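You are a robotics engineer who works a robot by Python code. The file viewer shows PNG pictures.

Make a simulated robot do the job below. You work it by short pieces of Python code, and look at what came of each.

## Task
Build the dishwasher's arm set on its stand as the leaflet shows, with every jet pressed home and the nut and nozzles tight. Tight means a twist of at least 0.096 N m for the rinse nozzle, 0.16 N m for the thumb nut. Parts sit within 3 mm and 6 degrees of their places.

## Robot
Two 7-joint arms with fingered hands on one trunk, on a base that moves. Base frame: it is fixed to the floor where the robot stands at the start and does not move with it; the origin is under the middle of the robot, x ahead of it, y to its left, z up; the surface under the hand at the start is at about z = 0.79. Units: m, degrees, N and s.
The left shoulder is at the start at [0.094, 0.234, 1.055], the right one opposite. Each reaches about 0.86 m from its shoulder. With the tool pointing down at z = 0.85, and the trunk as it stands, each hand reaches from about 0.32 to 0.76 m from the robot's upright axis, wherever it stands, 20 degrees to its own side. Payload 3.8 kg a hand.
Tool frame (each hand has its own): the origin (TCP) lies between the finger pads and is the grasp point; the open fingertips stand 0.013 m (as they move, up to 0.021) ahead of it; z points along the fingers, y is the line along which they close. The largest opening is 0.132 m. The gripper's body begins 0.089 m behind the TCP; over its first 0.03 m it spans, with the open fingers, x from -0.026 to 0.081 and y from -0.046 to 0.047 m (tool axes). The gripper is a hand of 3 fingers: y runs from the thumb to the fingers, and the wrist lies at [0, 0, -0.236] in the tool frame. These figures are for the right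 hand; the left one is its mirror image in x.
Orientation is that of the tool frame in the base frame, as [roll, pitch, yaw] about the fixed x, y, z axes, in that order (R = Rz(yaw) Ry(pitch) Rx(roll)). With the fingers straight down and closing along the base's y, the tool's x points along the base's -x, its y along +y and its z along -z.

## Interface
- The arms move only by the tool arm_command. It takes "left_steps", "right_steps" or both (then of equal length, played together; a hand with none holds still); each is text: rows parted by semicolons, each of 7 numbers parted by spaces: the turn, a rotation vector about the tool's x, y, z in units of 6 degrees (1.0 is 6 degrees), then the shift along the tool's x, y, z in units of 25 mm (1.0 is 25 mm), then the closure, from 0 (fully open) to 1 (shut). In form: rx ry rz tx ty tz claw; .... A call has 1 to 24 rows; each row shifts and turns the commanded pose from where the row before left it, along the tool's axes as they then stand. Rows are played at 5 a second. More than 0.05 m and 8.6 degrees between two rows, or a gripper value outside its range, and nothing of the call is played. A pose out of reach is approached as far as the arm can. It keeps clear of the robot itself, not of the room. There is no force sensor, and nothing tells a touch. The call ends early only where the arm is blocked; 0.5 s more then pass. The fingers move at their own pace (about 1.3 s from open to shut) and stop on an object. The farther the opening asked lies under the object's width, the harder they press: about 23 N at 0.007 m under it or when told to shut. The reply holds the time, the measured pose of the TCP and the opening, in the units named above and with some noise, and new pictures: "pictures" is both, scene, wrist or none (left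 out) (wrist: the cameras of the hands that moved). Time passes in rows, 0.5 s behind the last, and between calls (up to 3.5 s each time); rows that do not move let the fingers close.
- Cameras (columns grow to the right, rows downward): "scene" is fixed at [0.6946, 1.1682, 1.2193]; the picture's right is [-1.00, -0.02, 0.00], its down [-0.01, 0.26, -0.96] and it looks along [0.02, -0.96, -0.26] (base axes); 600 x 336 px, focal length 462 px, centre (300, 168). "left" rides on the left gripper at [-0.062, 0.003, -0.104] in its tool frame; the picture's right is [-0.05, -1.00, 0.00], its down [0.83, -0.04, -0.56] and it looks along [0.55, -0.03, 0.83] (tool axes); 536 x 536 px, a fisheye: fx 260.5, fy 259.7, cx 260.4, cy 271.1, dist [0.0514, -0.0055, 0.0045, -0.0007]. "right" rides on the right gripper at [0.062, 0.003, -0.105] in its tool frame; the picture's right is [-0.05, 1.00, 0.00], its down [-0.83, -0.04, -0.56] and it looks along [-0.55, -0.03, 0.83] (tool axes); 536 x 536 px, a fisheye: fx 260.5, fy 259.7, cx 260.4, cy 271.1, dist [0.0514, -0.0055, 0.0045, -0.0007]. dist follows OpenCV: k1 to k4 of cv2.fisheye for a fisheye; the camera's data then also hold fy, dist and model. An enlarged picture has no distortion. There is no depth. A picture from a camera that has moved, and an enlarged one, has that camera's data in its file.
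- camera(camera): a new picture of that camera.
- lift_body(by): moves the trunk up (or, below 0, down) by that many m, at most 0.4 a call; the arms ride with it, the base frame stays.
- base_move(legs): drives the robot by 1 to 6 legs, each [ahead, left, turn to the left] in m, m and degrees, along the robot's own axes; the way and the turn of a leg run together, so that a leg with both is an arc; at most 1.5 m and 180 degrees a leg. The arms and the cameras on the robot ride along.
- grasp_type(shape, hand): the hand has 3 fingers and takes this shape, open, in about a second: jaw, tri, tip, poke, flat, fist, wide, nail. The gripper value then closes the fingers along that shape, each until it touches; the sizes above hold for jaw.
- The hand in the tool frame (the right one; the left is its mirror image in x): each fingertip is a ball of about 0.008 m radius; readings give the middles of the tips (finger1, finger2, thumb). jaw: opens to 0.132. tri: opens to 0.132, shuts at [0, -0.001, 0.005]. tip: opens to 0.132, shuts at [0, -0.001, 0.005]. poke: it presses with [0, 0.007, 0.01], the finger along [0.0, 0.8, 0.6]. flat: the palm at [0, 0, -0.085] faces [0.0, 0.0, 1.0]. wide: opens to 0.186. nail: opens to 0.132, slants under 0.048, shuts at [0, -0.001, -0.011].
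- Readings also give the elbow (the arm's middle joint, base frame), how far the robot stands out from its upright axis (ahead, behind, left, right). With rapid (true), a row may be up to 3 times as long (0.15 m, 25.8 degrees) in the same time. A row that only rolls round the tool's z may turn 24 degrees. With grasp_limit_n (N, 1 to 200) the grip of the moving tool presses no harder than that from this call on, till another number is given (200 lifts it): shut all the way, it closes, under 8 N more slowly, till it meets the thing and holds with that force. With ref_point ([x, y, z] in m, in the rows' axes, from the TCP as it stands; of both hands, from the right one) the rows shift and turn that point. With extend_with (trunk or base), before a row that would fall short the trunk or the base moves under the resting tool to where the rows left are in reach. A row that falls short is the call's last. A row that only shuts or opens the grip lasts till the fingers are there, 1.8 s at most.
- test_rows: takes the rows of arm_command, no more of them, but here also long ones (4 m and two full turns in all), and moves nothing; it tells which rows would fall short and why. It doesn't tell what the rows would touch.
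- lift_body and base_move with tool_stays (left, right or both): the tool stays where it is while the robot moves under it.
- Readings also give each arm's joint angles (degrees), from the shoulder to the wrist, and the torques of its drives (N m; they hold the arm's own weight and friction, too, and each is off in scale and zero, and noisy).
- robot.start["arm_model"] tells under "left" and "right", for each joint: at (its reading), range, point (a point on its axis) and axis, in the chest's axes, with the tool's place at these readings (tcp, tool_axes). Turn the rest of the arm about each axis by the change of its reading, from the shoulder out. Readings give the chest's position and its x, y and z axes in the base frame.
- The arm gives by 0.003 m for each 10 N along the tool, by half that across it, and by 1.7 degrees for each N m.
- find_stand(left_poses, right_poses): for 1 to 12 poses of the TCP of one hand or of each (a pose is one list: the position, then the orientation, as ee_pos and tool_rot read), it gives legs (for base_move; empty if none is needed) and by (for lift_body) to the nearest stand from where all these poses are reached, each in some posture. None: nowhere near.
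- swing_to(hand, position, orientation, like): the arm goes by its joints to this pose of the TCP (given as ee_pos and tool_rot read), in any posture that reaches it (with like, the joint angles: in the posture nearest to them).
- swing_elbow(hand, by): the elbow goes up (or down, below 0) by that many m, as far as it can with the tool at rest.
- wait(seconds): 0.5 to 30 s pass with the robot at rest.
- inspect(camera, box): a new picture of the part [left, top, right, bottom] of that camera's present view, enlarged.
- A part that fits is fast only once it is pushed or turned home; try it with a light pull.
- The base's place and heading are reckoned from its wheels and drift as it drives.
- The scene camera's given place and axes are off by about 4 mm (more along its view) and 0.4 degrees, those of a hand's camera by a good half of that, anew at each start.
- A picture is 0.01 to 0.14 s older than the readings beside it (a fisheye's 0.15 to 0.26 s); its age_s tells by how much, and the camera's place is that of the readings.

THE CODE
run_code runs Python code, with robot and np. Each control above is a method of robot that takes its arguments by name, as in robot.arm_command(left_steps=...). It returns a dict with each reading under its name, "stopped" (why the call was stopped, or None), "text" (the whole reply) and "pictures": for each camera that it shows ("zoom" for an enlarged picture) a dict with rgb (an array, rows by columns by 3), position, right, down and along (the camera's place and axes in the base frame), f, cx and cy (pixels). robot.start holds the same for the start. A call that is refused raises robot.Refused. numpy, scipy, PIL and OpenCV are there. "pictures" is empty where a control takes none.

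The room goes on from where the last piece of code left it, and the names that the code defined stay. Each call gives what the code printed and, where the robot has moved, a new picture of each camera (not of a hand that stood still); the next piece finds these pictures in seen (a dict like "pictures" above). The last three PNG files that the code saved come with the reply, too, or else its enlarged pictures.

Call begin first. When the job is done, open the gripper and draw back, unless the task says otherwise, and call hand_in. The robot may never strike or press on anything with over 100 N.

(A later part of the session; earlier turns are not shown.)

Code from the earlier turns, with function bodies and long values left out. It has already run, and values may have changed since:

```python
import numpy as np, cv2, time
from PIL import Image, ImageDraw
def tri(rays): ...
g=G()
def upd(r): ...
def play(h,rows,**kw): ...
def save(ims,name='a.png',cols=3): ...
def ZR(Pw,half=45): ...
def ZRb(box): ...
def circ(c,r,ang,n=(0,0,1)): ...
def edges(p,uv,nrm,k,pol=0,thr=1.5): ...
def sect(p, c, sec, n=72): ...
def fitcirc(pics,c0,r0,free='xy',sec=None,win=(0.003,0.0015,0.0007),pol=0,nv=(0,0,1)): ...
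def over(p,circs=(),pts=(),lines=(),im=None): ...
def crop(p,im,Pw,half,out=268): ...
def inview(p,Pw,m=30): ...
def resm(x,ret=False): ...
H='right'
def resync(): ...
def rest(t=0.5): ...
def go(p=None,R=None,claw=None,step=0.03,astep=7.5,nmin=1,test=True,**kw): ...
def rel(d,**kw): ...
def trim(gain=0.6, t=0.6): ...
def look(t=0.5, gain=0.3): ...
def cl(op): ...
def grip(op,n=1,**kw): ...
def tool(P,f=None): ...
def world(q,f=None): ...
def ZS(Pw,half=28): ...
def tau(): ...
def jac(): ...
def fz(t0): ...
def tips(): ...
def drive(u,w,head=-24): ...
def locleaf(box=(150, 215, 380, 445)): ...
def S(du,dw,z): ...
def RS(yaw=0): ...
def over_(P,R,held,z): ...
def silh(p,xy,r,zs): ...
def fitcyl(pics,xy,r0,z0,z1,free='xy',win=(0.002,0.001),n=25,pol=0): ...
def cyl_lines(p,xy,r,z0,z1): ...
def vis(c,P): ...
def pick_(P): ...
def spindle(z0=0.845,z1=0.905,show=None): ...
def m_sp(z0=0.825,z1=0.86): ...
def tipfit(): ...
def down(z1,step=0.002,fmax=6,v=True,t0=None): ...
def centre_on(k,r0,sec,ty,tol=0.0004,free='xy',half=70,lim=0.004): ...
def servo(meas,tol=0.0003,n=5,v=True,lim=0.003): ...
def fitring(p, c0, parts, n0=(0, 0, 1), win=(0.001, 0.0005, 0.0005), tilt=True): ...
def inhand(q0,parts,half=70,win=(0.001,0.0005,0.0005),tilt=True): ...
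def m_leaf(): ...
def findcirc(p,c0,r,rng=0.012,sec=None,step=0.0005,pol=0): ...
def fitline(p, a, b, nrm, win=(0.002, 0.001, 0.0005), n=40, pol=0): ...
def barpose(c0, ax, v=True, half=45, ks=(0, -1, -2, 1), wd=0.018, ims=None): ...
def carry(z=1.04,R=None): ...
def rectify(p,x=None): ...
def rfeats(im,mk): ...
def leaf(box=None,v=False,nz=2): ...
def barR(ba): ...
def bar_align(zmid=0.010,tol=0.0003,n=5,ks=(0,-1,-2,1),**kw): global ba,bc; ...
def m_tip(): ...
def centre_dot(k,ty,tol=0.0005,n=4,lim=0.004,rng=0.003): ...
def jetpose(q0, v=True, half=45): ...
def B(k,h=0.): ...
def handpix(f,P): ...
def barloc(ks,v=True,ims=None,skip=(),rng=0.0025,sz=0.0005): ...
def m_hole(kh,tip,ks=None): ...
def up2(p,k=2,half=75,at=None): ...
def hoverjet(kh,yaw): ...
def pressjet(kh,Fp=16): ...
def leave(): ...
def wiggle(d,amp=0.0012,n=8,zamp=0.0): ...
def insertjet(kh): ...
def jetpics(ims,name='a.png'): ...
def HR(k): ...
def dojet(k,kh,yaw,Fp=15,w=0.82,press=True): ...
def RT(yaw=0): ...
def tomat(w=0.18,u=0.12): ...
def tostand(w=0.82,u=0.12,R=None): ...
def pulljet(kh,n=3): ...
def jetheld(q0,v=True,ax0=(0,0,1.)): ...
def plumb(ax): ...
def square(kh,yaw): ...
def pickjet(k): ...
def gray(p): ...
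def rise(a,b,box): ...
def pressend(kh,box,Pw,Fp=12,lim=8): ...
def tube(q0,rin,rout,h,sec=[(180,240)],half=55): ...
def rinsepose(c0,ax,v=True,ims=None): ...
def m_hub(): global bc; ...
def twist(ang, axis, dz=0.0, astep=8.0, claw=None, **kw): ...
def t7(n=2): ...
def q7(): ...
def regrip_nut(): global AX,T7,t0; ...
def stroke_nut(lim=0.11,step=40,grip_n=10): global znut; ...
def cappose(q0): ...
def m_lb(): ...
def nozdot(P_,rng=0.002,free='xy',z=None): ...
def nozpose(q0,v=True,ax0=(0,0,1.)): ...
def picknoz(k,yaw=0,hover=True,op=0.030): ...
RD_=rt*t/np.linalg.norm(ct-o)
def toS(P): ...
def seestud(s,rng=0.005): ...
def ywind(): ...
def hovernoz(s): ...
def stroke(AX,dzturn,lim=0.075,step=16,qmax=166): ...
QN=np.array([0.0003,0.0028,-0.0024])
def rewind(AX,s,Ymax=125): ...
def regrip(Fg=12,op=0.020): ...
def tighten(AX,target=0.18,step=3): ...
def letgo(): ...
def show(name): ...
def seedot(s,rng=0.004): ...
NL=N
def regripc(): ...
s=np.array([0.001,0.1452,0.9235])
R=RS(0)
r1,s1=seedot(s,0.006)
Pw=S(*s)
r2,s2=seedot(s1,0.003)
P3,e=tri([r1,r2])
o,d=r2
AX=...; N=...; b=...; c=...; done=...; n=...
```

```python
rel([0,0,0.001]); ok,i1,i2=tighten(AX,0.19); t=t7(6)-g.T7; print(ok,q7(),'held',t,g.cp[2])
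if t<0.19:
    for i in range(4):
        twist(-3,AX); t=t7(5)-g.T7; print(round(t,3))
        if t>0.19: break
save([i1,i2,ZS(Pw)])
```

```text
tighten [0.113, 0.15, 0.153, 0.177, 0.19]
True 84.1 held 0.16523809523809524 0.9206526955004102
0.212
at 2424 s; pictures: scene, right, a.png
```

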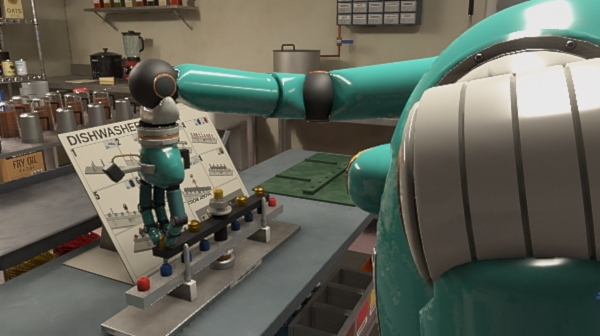

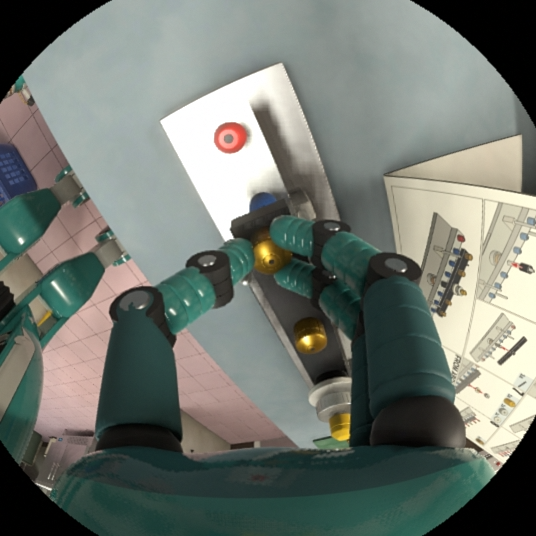

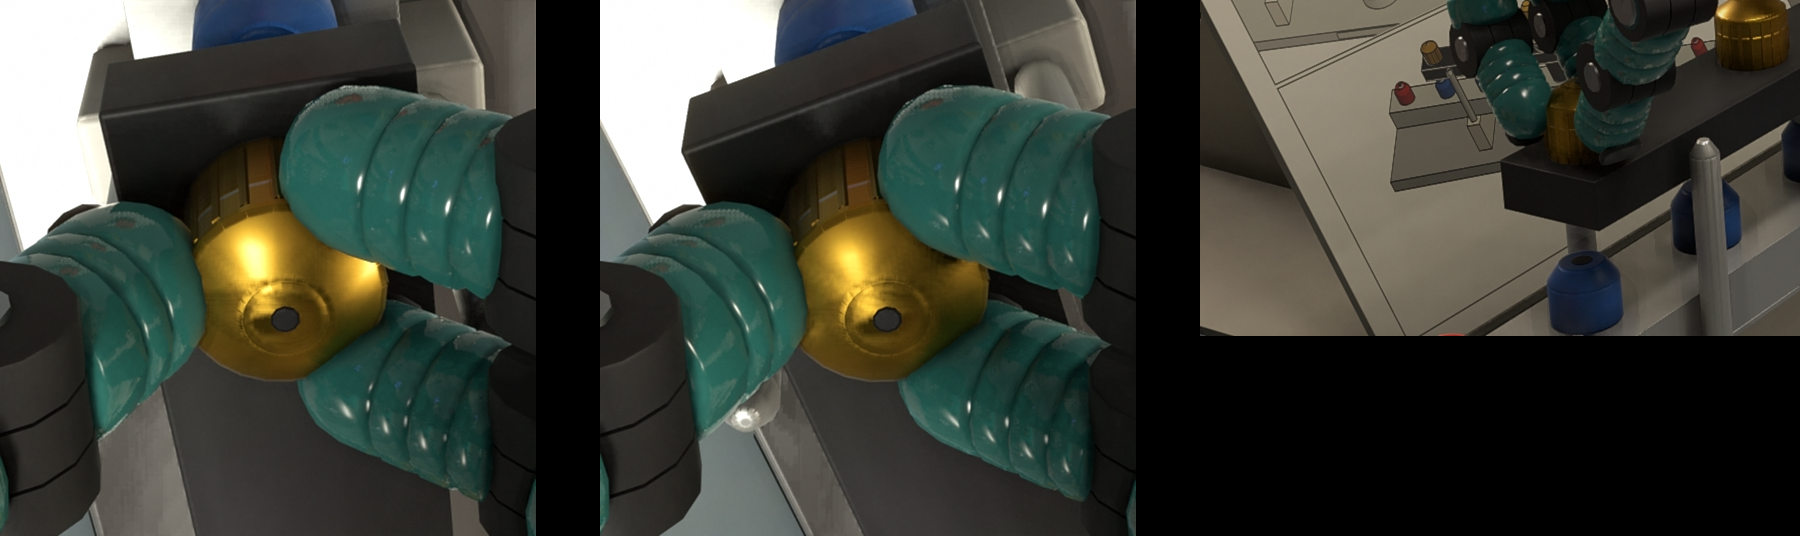

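```python
rel([0,0,-0.0015]); letgo(); go(R=RS(0)); trim(); look(); leaf(v=True); save([ZS(S(0,0,0.89),95),ZS(S(0,0.145,0.9),30),ZS(S(0,0,0.93),30),ZS(S(0,0,0.845),30)],'a.png',2)
```

```text
free torque -0.013
leaflet [ 7.41 33.86 -0.16] 3.53 inliers 923 of 1043
at 2435 s; pictures: scene, right, a.png
```

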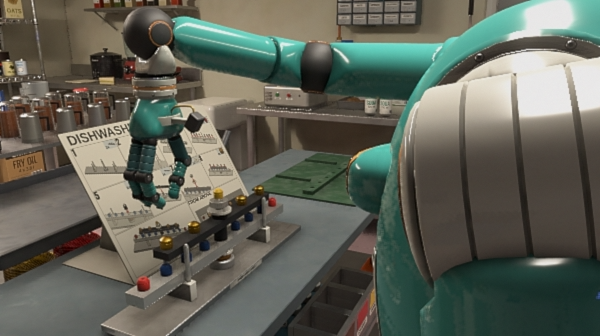

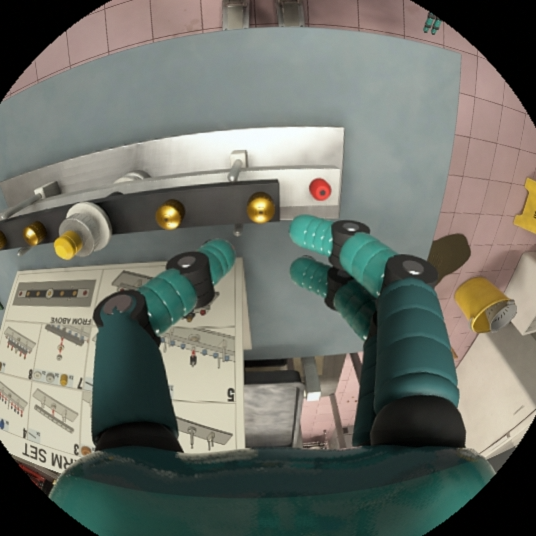

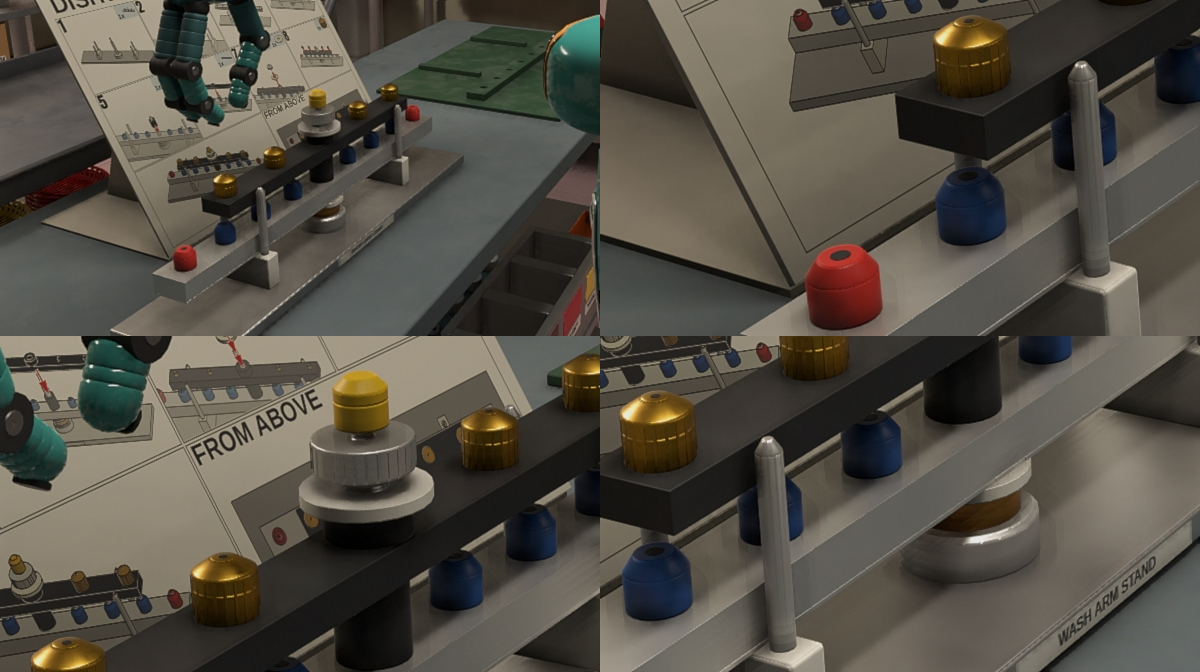

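```python
tostand(0.80,R=RT(0)); res={}
for w in (0.145,0.075,-0.075,-0.145):
    s=np.array([0,w,0.9207]); rs=[]
    for yaw in ((-60,60) if w in (0.145,-0.075) else (60,-60)):
        R=RS(yaw); go(over_(S(*s),R,QN,0.985),R,step=0.02); trim(); look(); leaf(); r1,s1=seedot(s,0.005); rs.append(r1)
    P3,e=tri(rs); res[w]=P3; print(w,np.round(P3*1000,2),np.round(np.array(e)*1000,2))
go(over_(S(-0.03,0,1.0),RS(0),QN,1.04),RS(0),step=0.02); look(); save([g.full])
```

```text
leaflet [ 7.14 32.92 -0.04] 3.58 inliers 1099 of 1230
0.145 [ -0.8  144.91 920.94] [0.06 0.06]
0.075 [ -0.34  74.99 920.15] [0.16 0.16]
Traceback (most recent call last):
  File "code147", line 5, in <module>
    R=RS(yaw); go(over_(S(*s),R,QN,0.985),R,step=0.02); trim(); look(); leaf(); r1,s1=seedot(s,0.005); rs.append(r1)
                                                                                      ~~~~~~^^^^^^^^^
RuntimeError: dot not seen (0.135, 1.0, 61)
at 2465 s; pictures: scene, right, left, a.png
```

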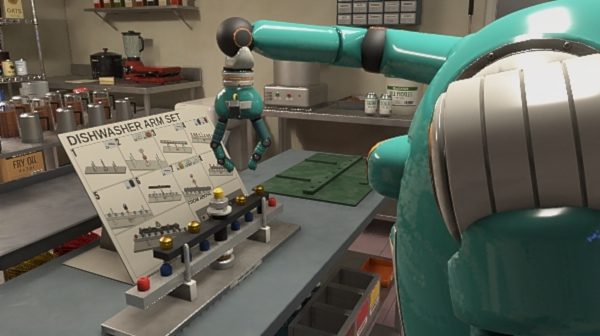

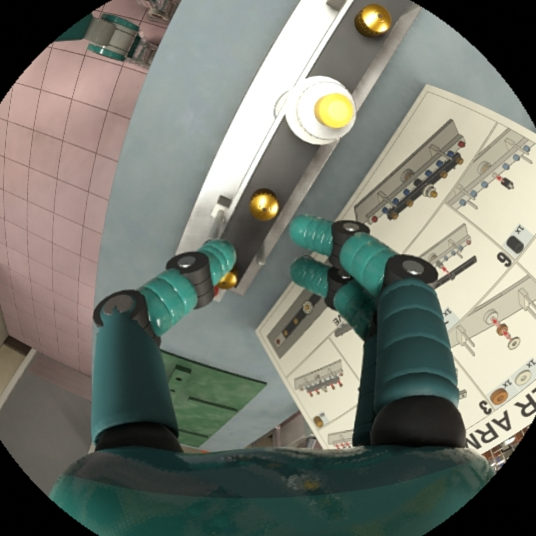

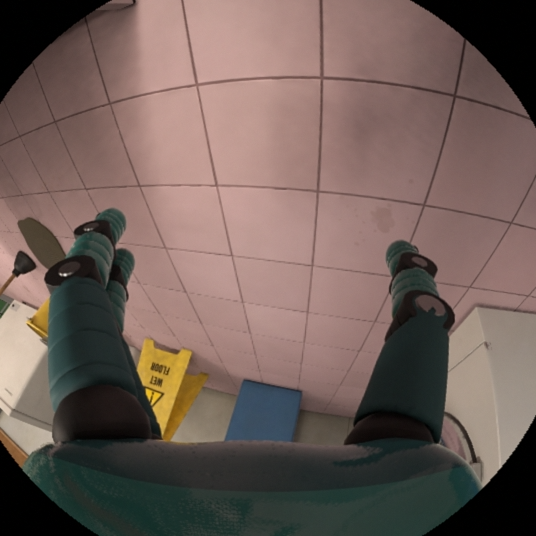

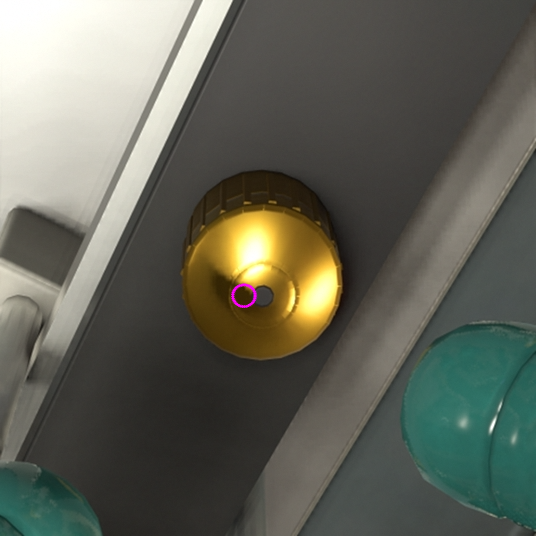

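```python
for w in (-0.075,-0.145):
    s=np.array([0.0005,w,0.9207]); rs=[]
    for yaw in ((-60,60) if w in (0.145,-0.075) else (60,-60)):
        R=RS(yaw); go(over_(S(*s),R,QN,0.985),R,step=0.02); trim(); look(); leaf(); r1,s1=seedot(s,0.0012); rs.append(r1)
    P3,e=tri(rs); res[w]=P3; print(w,np.round(P3*1000,2),np.round(np.array(e)*1000,2))
go(over_(S(0.0,0.02,1.0),RS(0),QN,1.03),RS(0),step=0.02); look(); save([g.full])
```

```text
-0.075 [  0.9  -74.21 918.02] [0.76 0.76]
-0.145 [   1.12 -144.59  917.48] [0.46 0.46]
at 2486 s; pictures: scene, right, a.png
```

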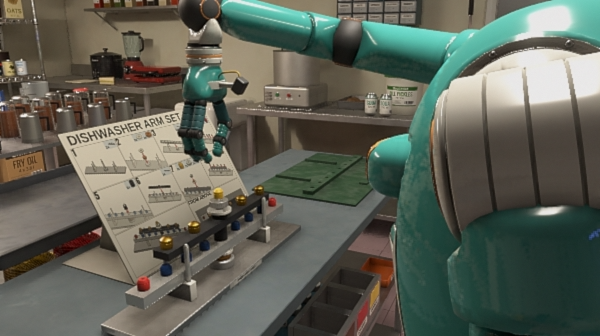

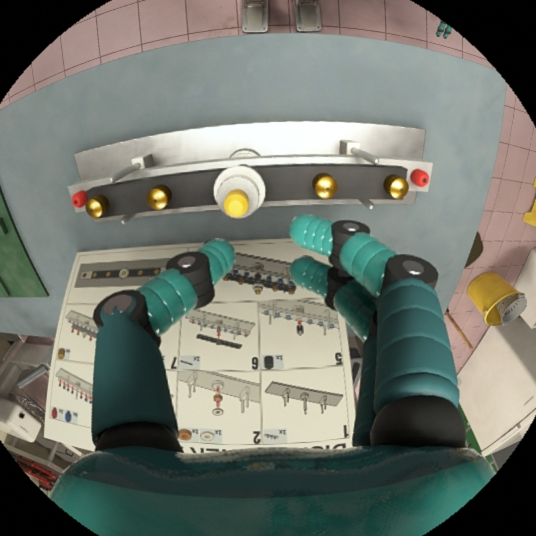

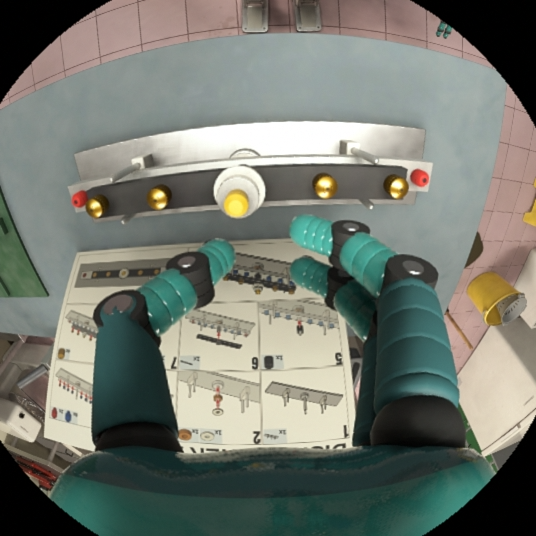

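```python
ims=[]
for w in (-0.075,-0.145):
    s=np.array([0.0005,w,0.9207]); rs=[]
    for yaw in ((0,110) if w==-0.075 else (110,0)):
        R=RS(yaw); go(over_(S(*s),R,QN,1.0),R,step=0.02); go([g.cp[0],g.cp[1],0.975]); trim(); look(); leaf(); r1,s1=seedot(s,0.002); rs.append(r1); ims.append(crop(g.z,over(g.z,[(S(*s1),RD_)]),S(*s1),120,300))
    P3,e=tri(rs); res[w]=P3; print(w,np.round(P3*1000,2),np.round(np.array(e)*1000,2)); go([g.cp[0],g.cp[1],1.0])
save(ims,'a.png',4); save([ZS(S(-0.00235,-0.1443,0.91687),22)],'b.png')
```

```text
-0.075 [ -0.29 -75.08 920.72] [0.03 0.03]
-0.145 [  -0.04 -145.29  920.79] [0.07 0.07]
at 2508 s; pictures: scene, right, a.png, b.png
```

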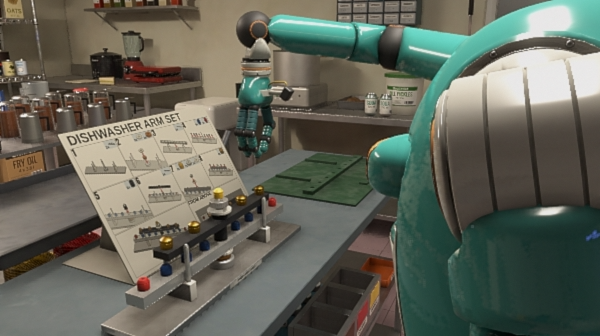

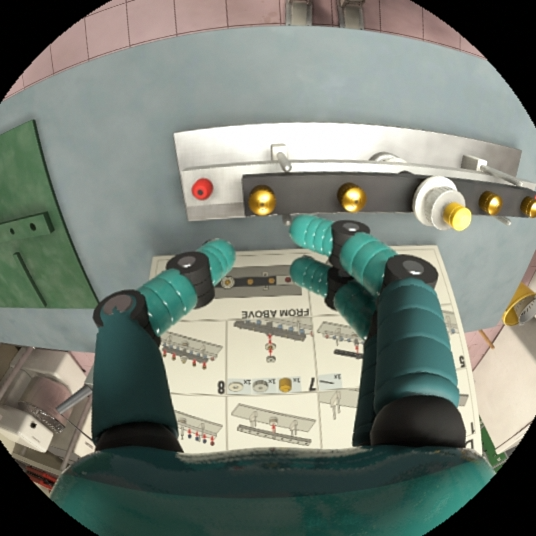

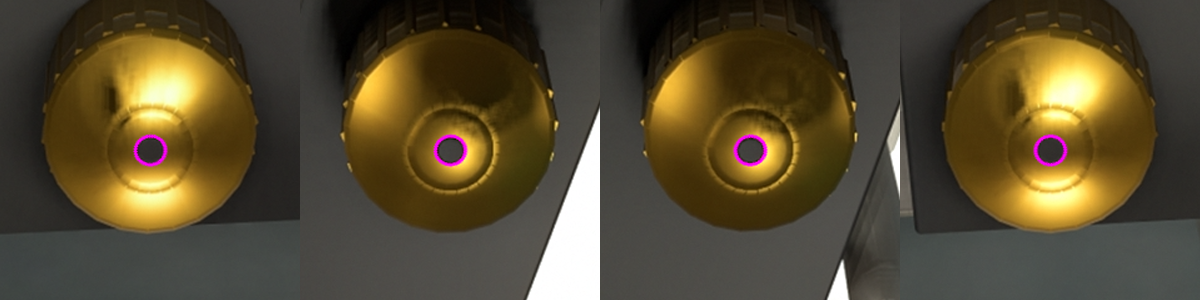

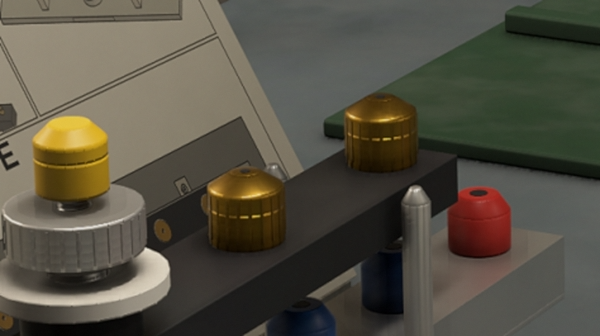

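```python
go(over_(S(0.02,0.15,1.0),RS(0),QN,1.02),RS(0),step=0.02,claw=cl(0.08)); trim(); look(); leaf(); save([g.full],'a.png')
```

```text
at 2513 s; pictures: scene, right, a.png
```

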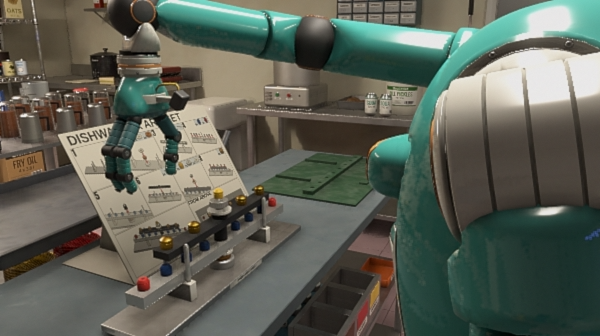

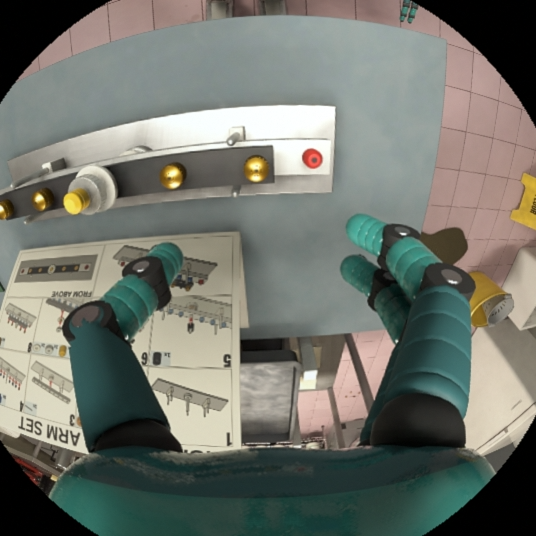

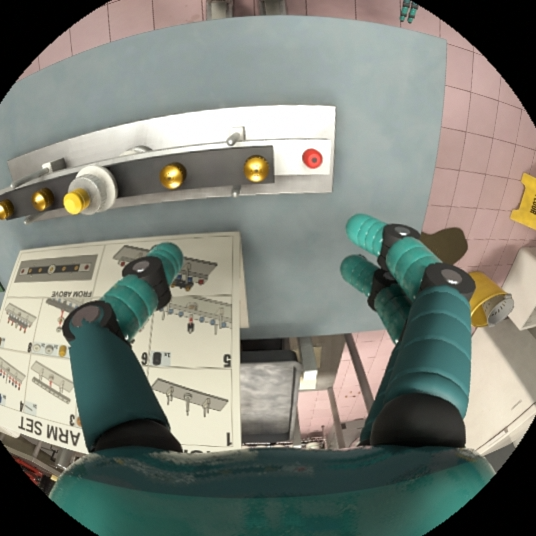

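```python
go(over_(S(0.0,0.02,1.0),RS(0),QN,1.02),RS(0),step=0.02); trim(); look(); leaf()
z1=ZRb([215,235,305,325]); z2=ZRb([238,258,288,308]); z3=ZRb([65,225,175,335])
save([np.rot90(z1['rgb'],2),np.rot90(z2['rgb'],2),np.rot90(z3['rgb'],2)],'a.png')
r=robot.inspect(camera='scene',box=[125,215,195,260])['pictures']['zoom']; save([r,ZS(S(0,0,0.925),18)],'b.png')
```

```text
at 2517 s; pictures: scene, right, a.png, b.png
```

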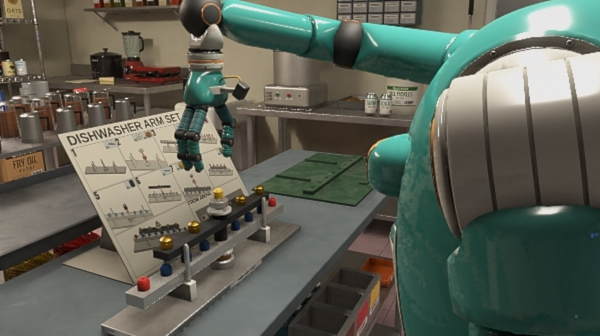

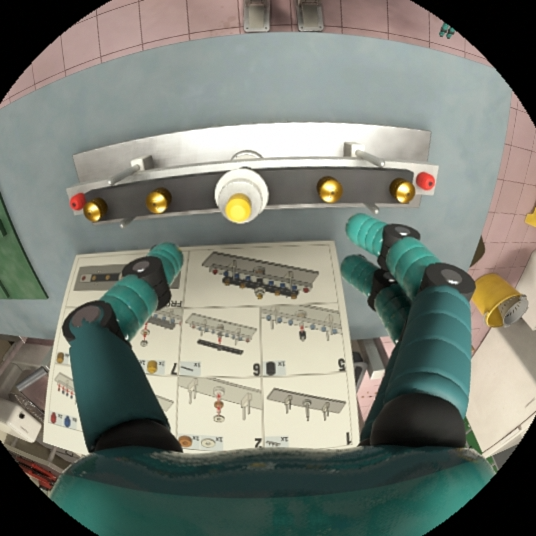

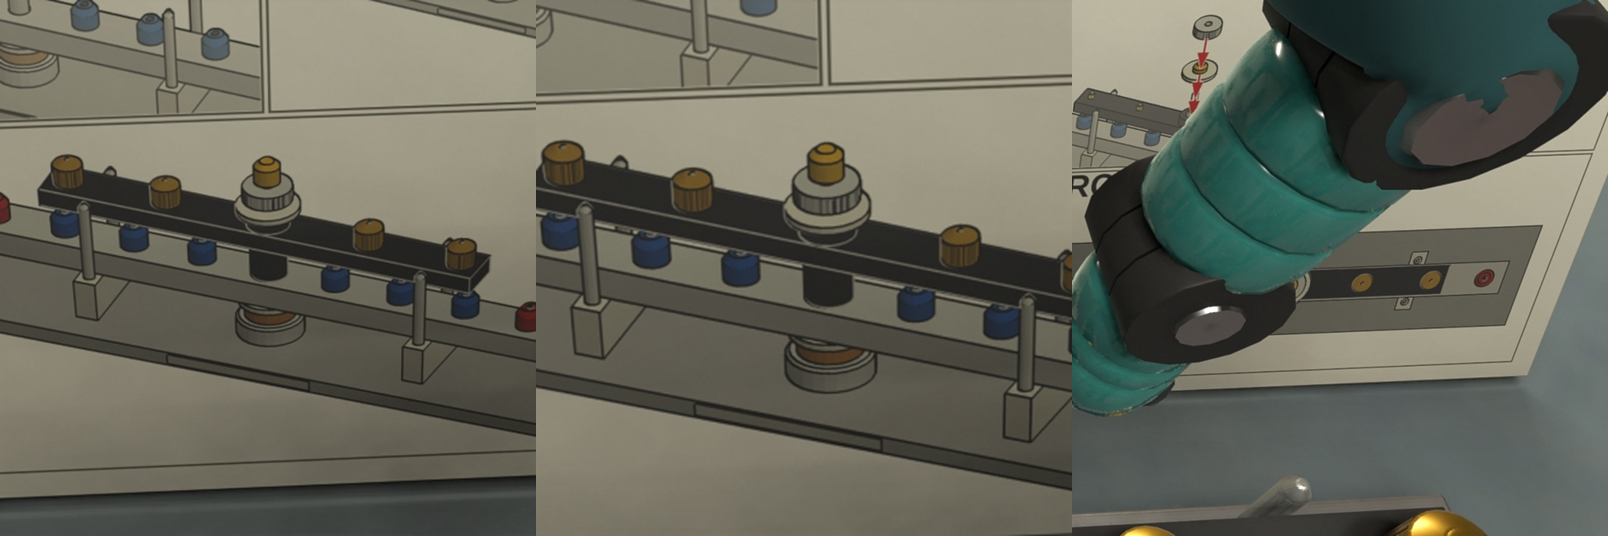

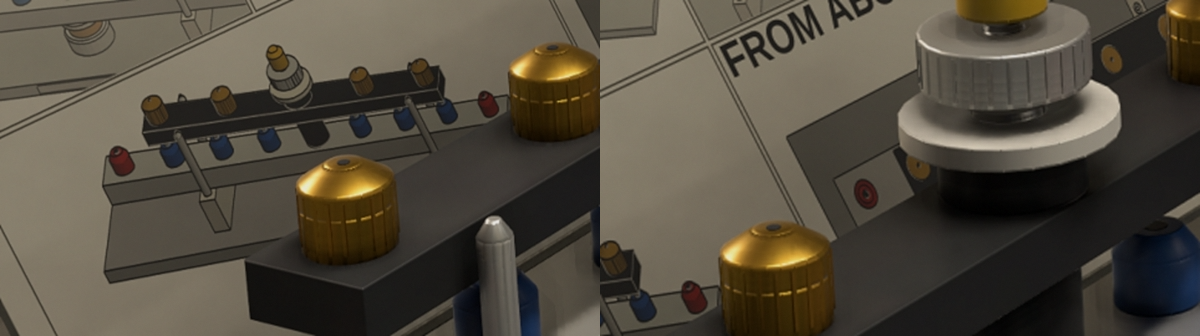

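```python
zA=ZRb([228,245,292,309]); im=np.ascontiguousarray(np.rot90(zA['rgb'],2)); big=cv2.resize(im,None,fx=3,fy=3,interpolation=cv2.INTER_CUBIC); big=np.clip(big.astype(float)*1.5,0,255).astype(np.uint8)
Image.fromarray(big[330:1200]).save('a.png'); print([np.round(toS(B(k))*1000,1) for k in (1,2,3,4)])
```

```text
[array([ -0.3,  49.8, 857.4]), array([ -0.6,  99.8, 857.4]), array([ -0.8, 149.8, 857.4]), array([ -1.1, 199.8, 857.4])]
at 2517 s; pictures: a.png
```

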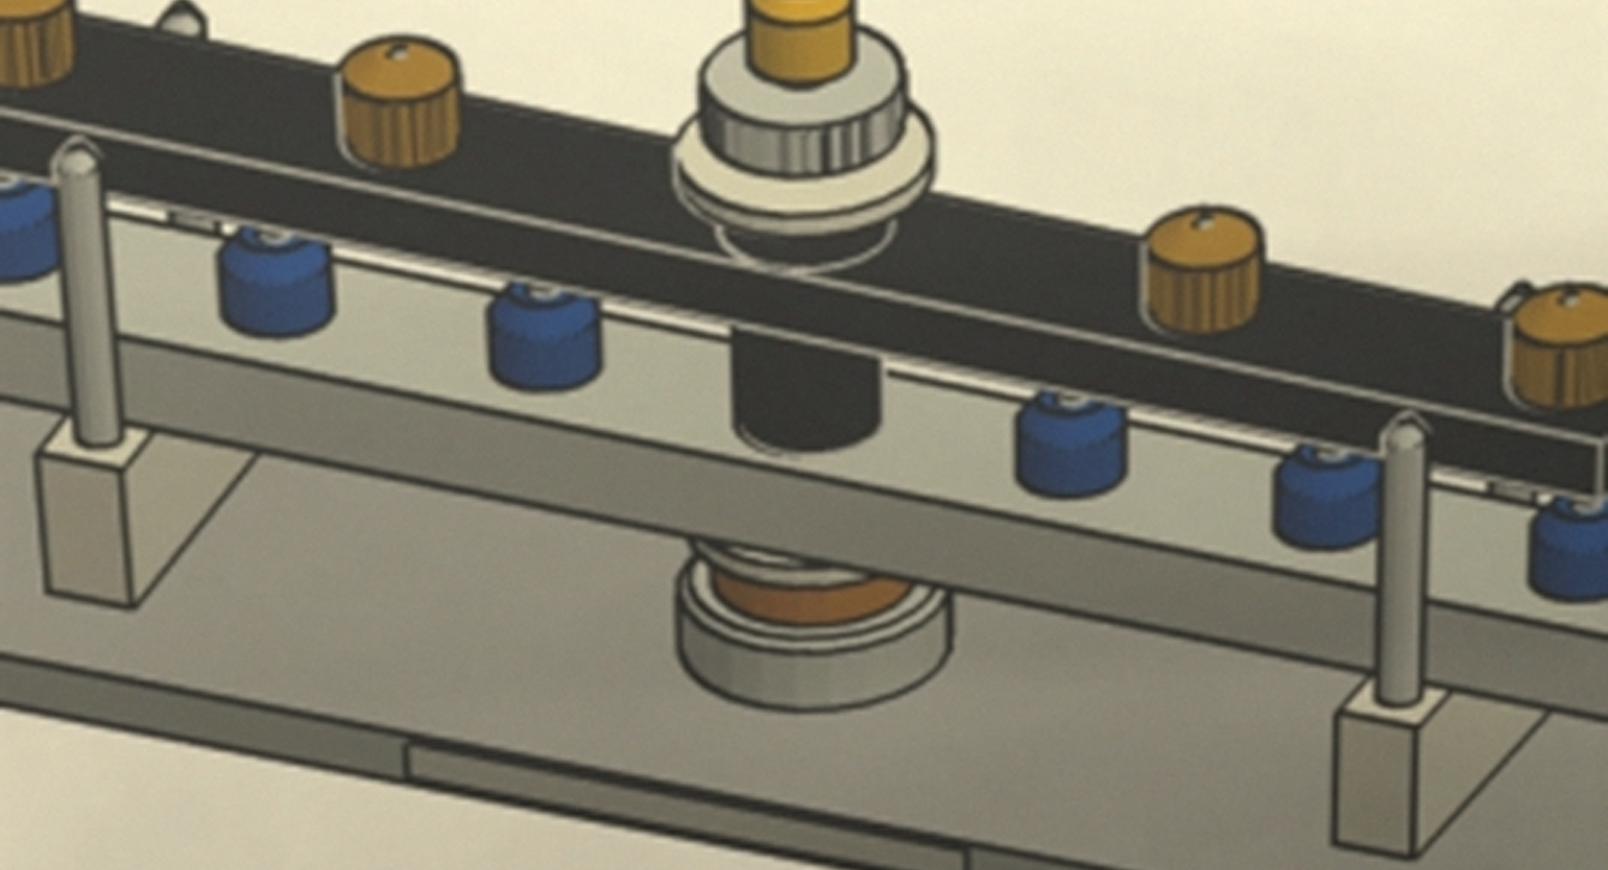

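```python
c=big[180:680,600:1000]; c=cv2.resize(c,None,fx=2,fy=2,interpolation=cv2.INTER_CUBIC).copy()
for y in range(0,1000,40):
    cv2.line(c,(0,y),(25,y),(255,0,0),1); cv2.putText(c,str(y//2+180-330),(28,y+5),0,0.45,(255,0,0),1)
z=ZS(S(0,0,0.935),20); d=z['rgb'][:,130:470]; d=cv2.resize(d,None,fx=2.9,fy=2.9,interpolation=cv2.INTER_CUBIC).copy()
save([c,d],'a.png')
```

```text
at 2517 s; pictures: a.png
```

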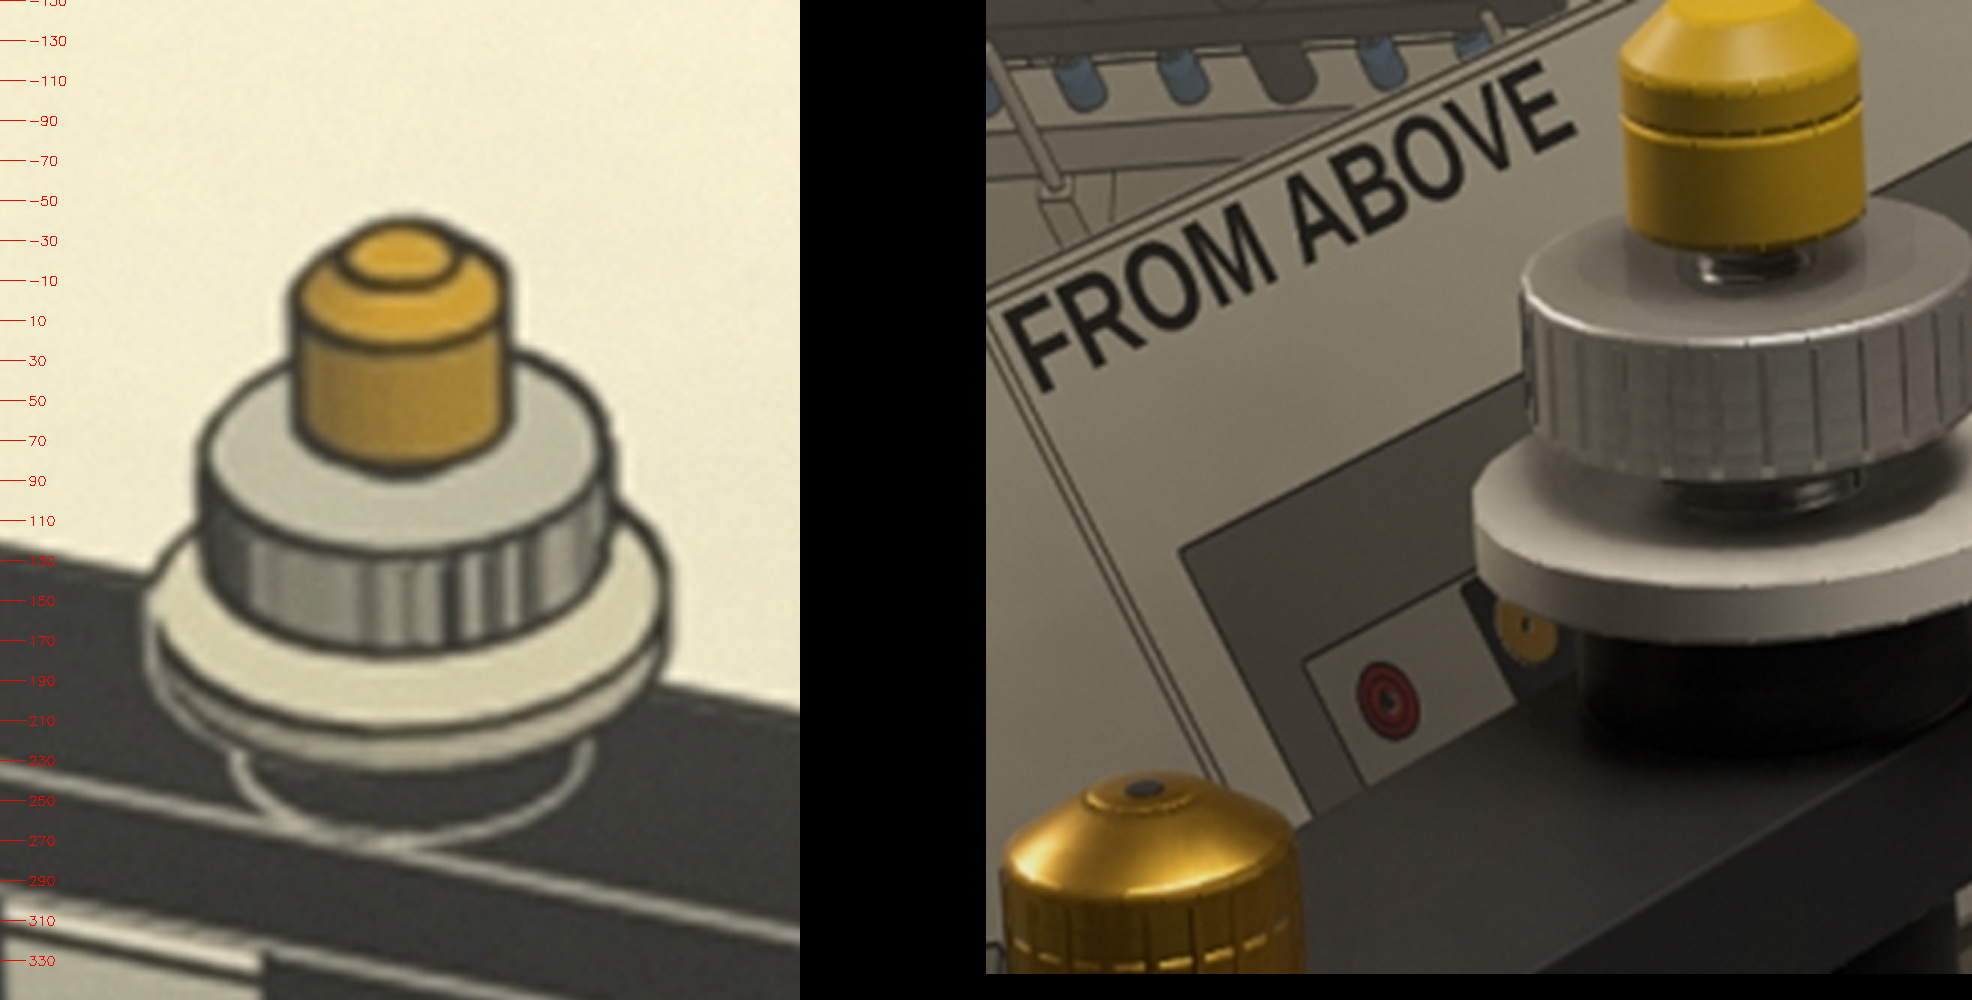

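```python
ims=[]
for w in (0.2,-0.2):
    s=np.array([0,w,0.87445]); rs=[]
    for yaw in ((0,-70) if w>0 else (0,80)):
        R=RS(yaw); go([g.cp[0],g.cp[1],1.01]); go(over_(S(*s),R,QN,1.01),R,step=0.02,claw=cl(0.05)); go([g.cp[0],g.cp[1],0.975]); trim(); look(); leaf()
        z=ZR(S(*s),45); c=findcirc(z,S(*s),0.00276,0.004,step=0.0003,pol=1); c,r,q=fitcirc(z,c,0.00276,'xy',win=(0.001,0.0005)); o=toS(z['position']); d=toS(c)-o; rs.append((o,d/np.linalg.norm(d))); ims.append(crop(z,over(z,[(c,r)]),c,120,300))
    P3,e=tri(rs); print(w,np.round(P3*1000,2),np.round(np.array(e)*1000,2))
go([g.cp[0],g.cp[1],1.02]); save(ims,'a.png',4)
```

```text
0.2 [  0.19 200.09 875.95] [0.37 0.37]
-0.2 [  -0.04 -200.41  874.3 ] [0.11 0.11]
at 2545 s; pictures: scene, right, a.png
```

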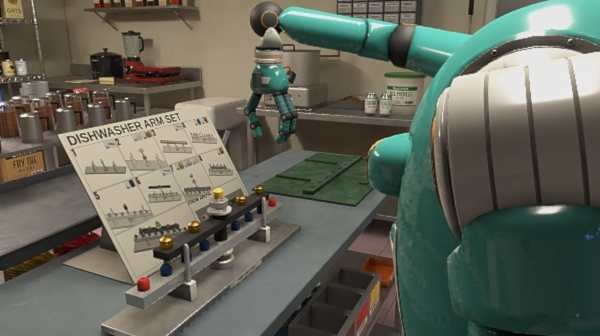

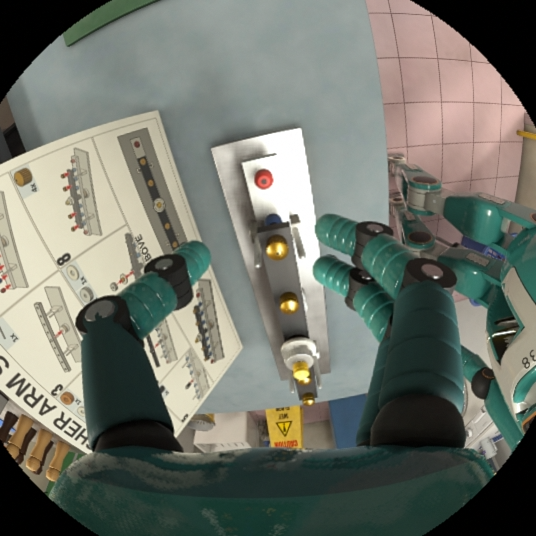

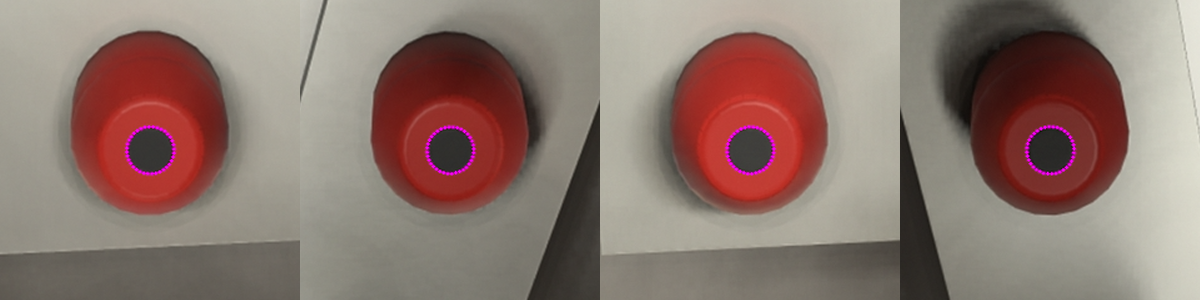

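```python
P0=[S(0,0,0.885),S(0,0.17,0.868),S(0,0.06,0.868),S(0,-0.13,0.868)]
carry(z=1.05,R=RT(0)); r=play(H,[[0,0,0,0,0,0,0]],grasp_limit_n=200)
ims=[ZS(P0[0],100),ZS(P0[1],28),ZS(P0[2],28),ZS(P0[3],30)]
r=upd(robot.base_move(legs=[[-0.2,0,0]])); print(r['stopped'],r['right_opening'],r['left_opening']); rest(2)
ims[0]=ZS(P0[0],100); ims.append(robot.inspect(camera='scene',box=[245,135,405,225])['pictures']['zoom']); ims.append(robot.start['pictures']['scene']); save(ims,'a.png',3)
```

```text
None 0.1306 0.1317
at 2554 s; pictures: scene, right, left, a.png
```

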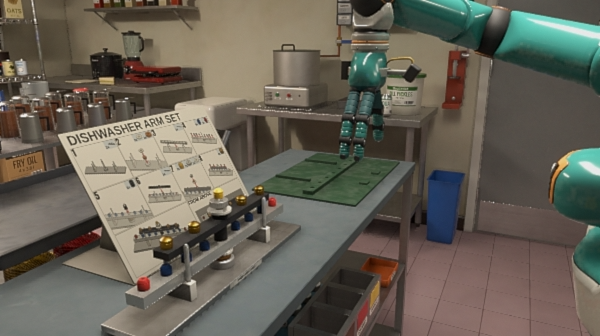

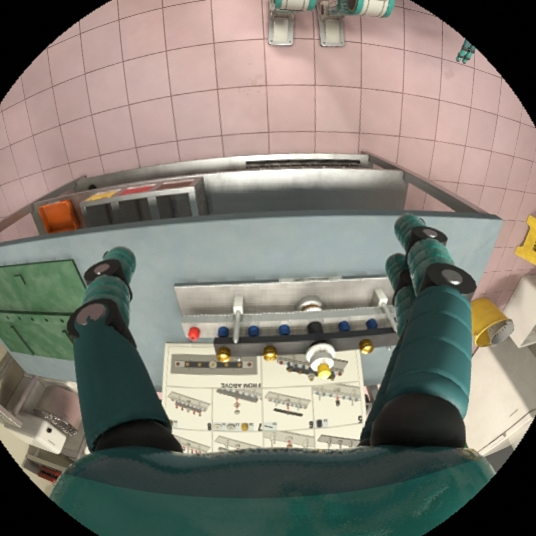

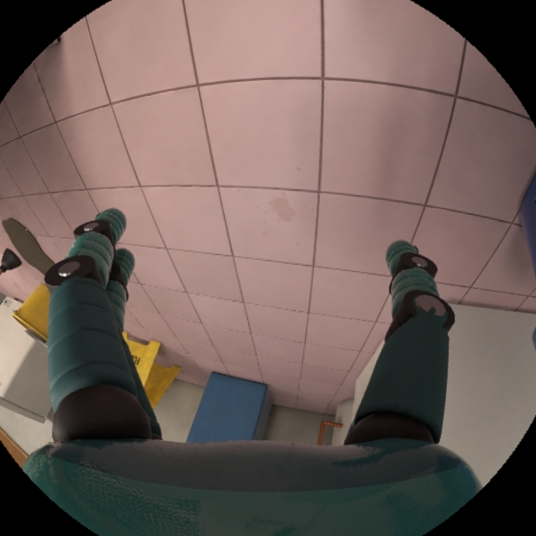

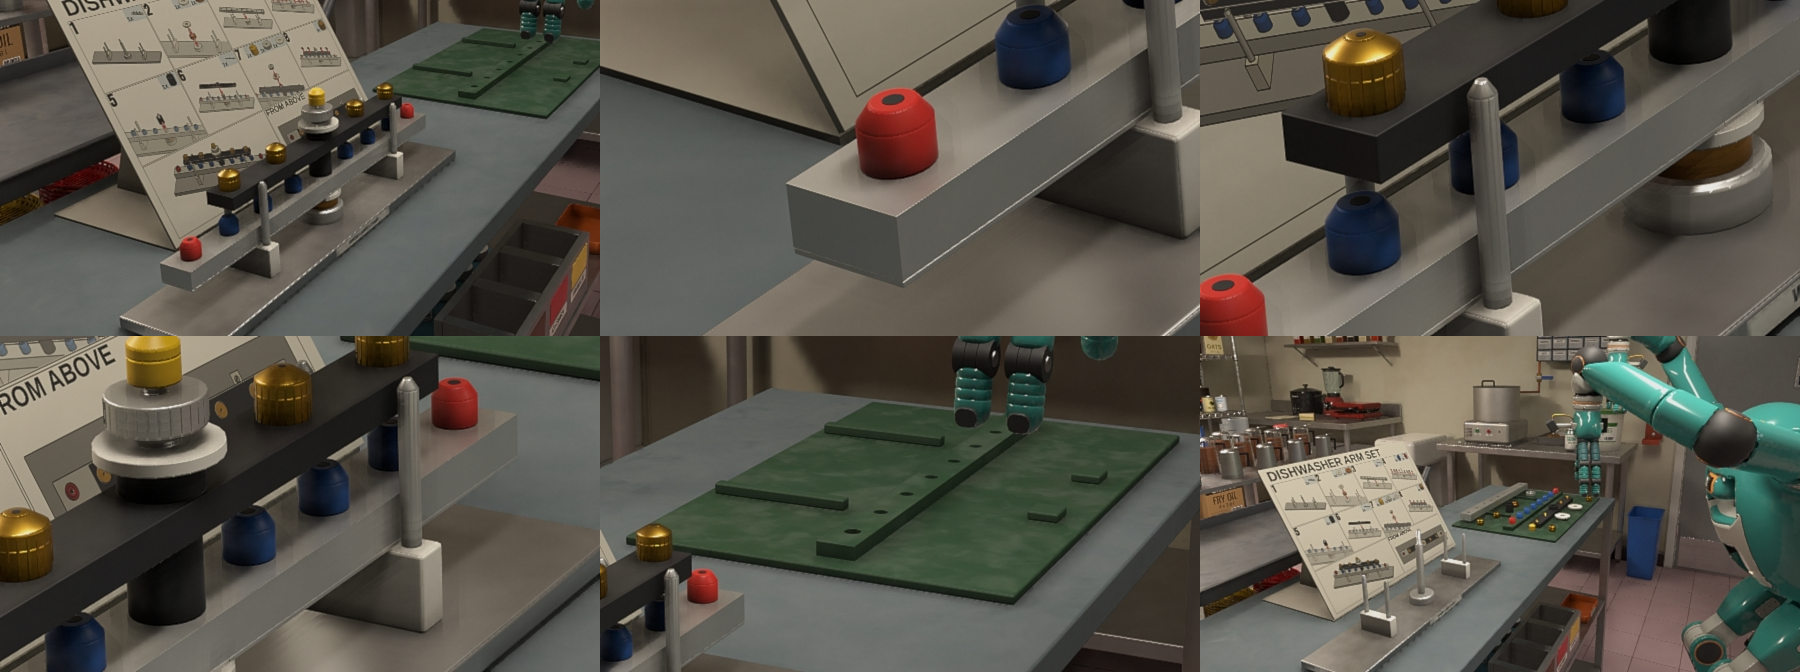

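Request:
hand_in()

```text
Handed in.
```

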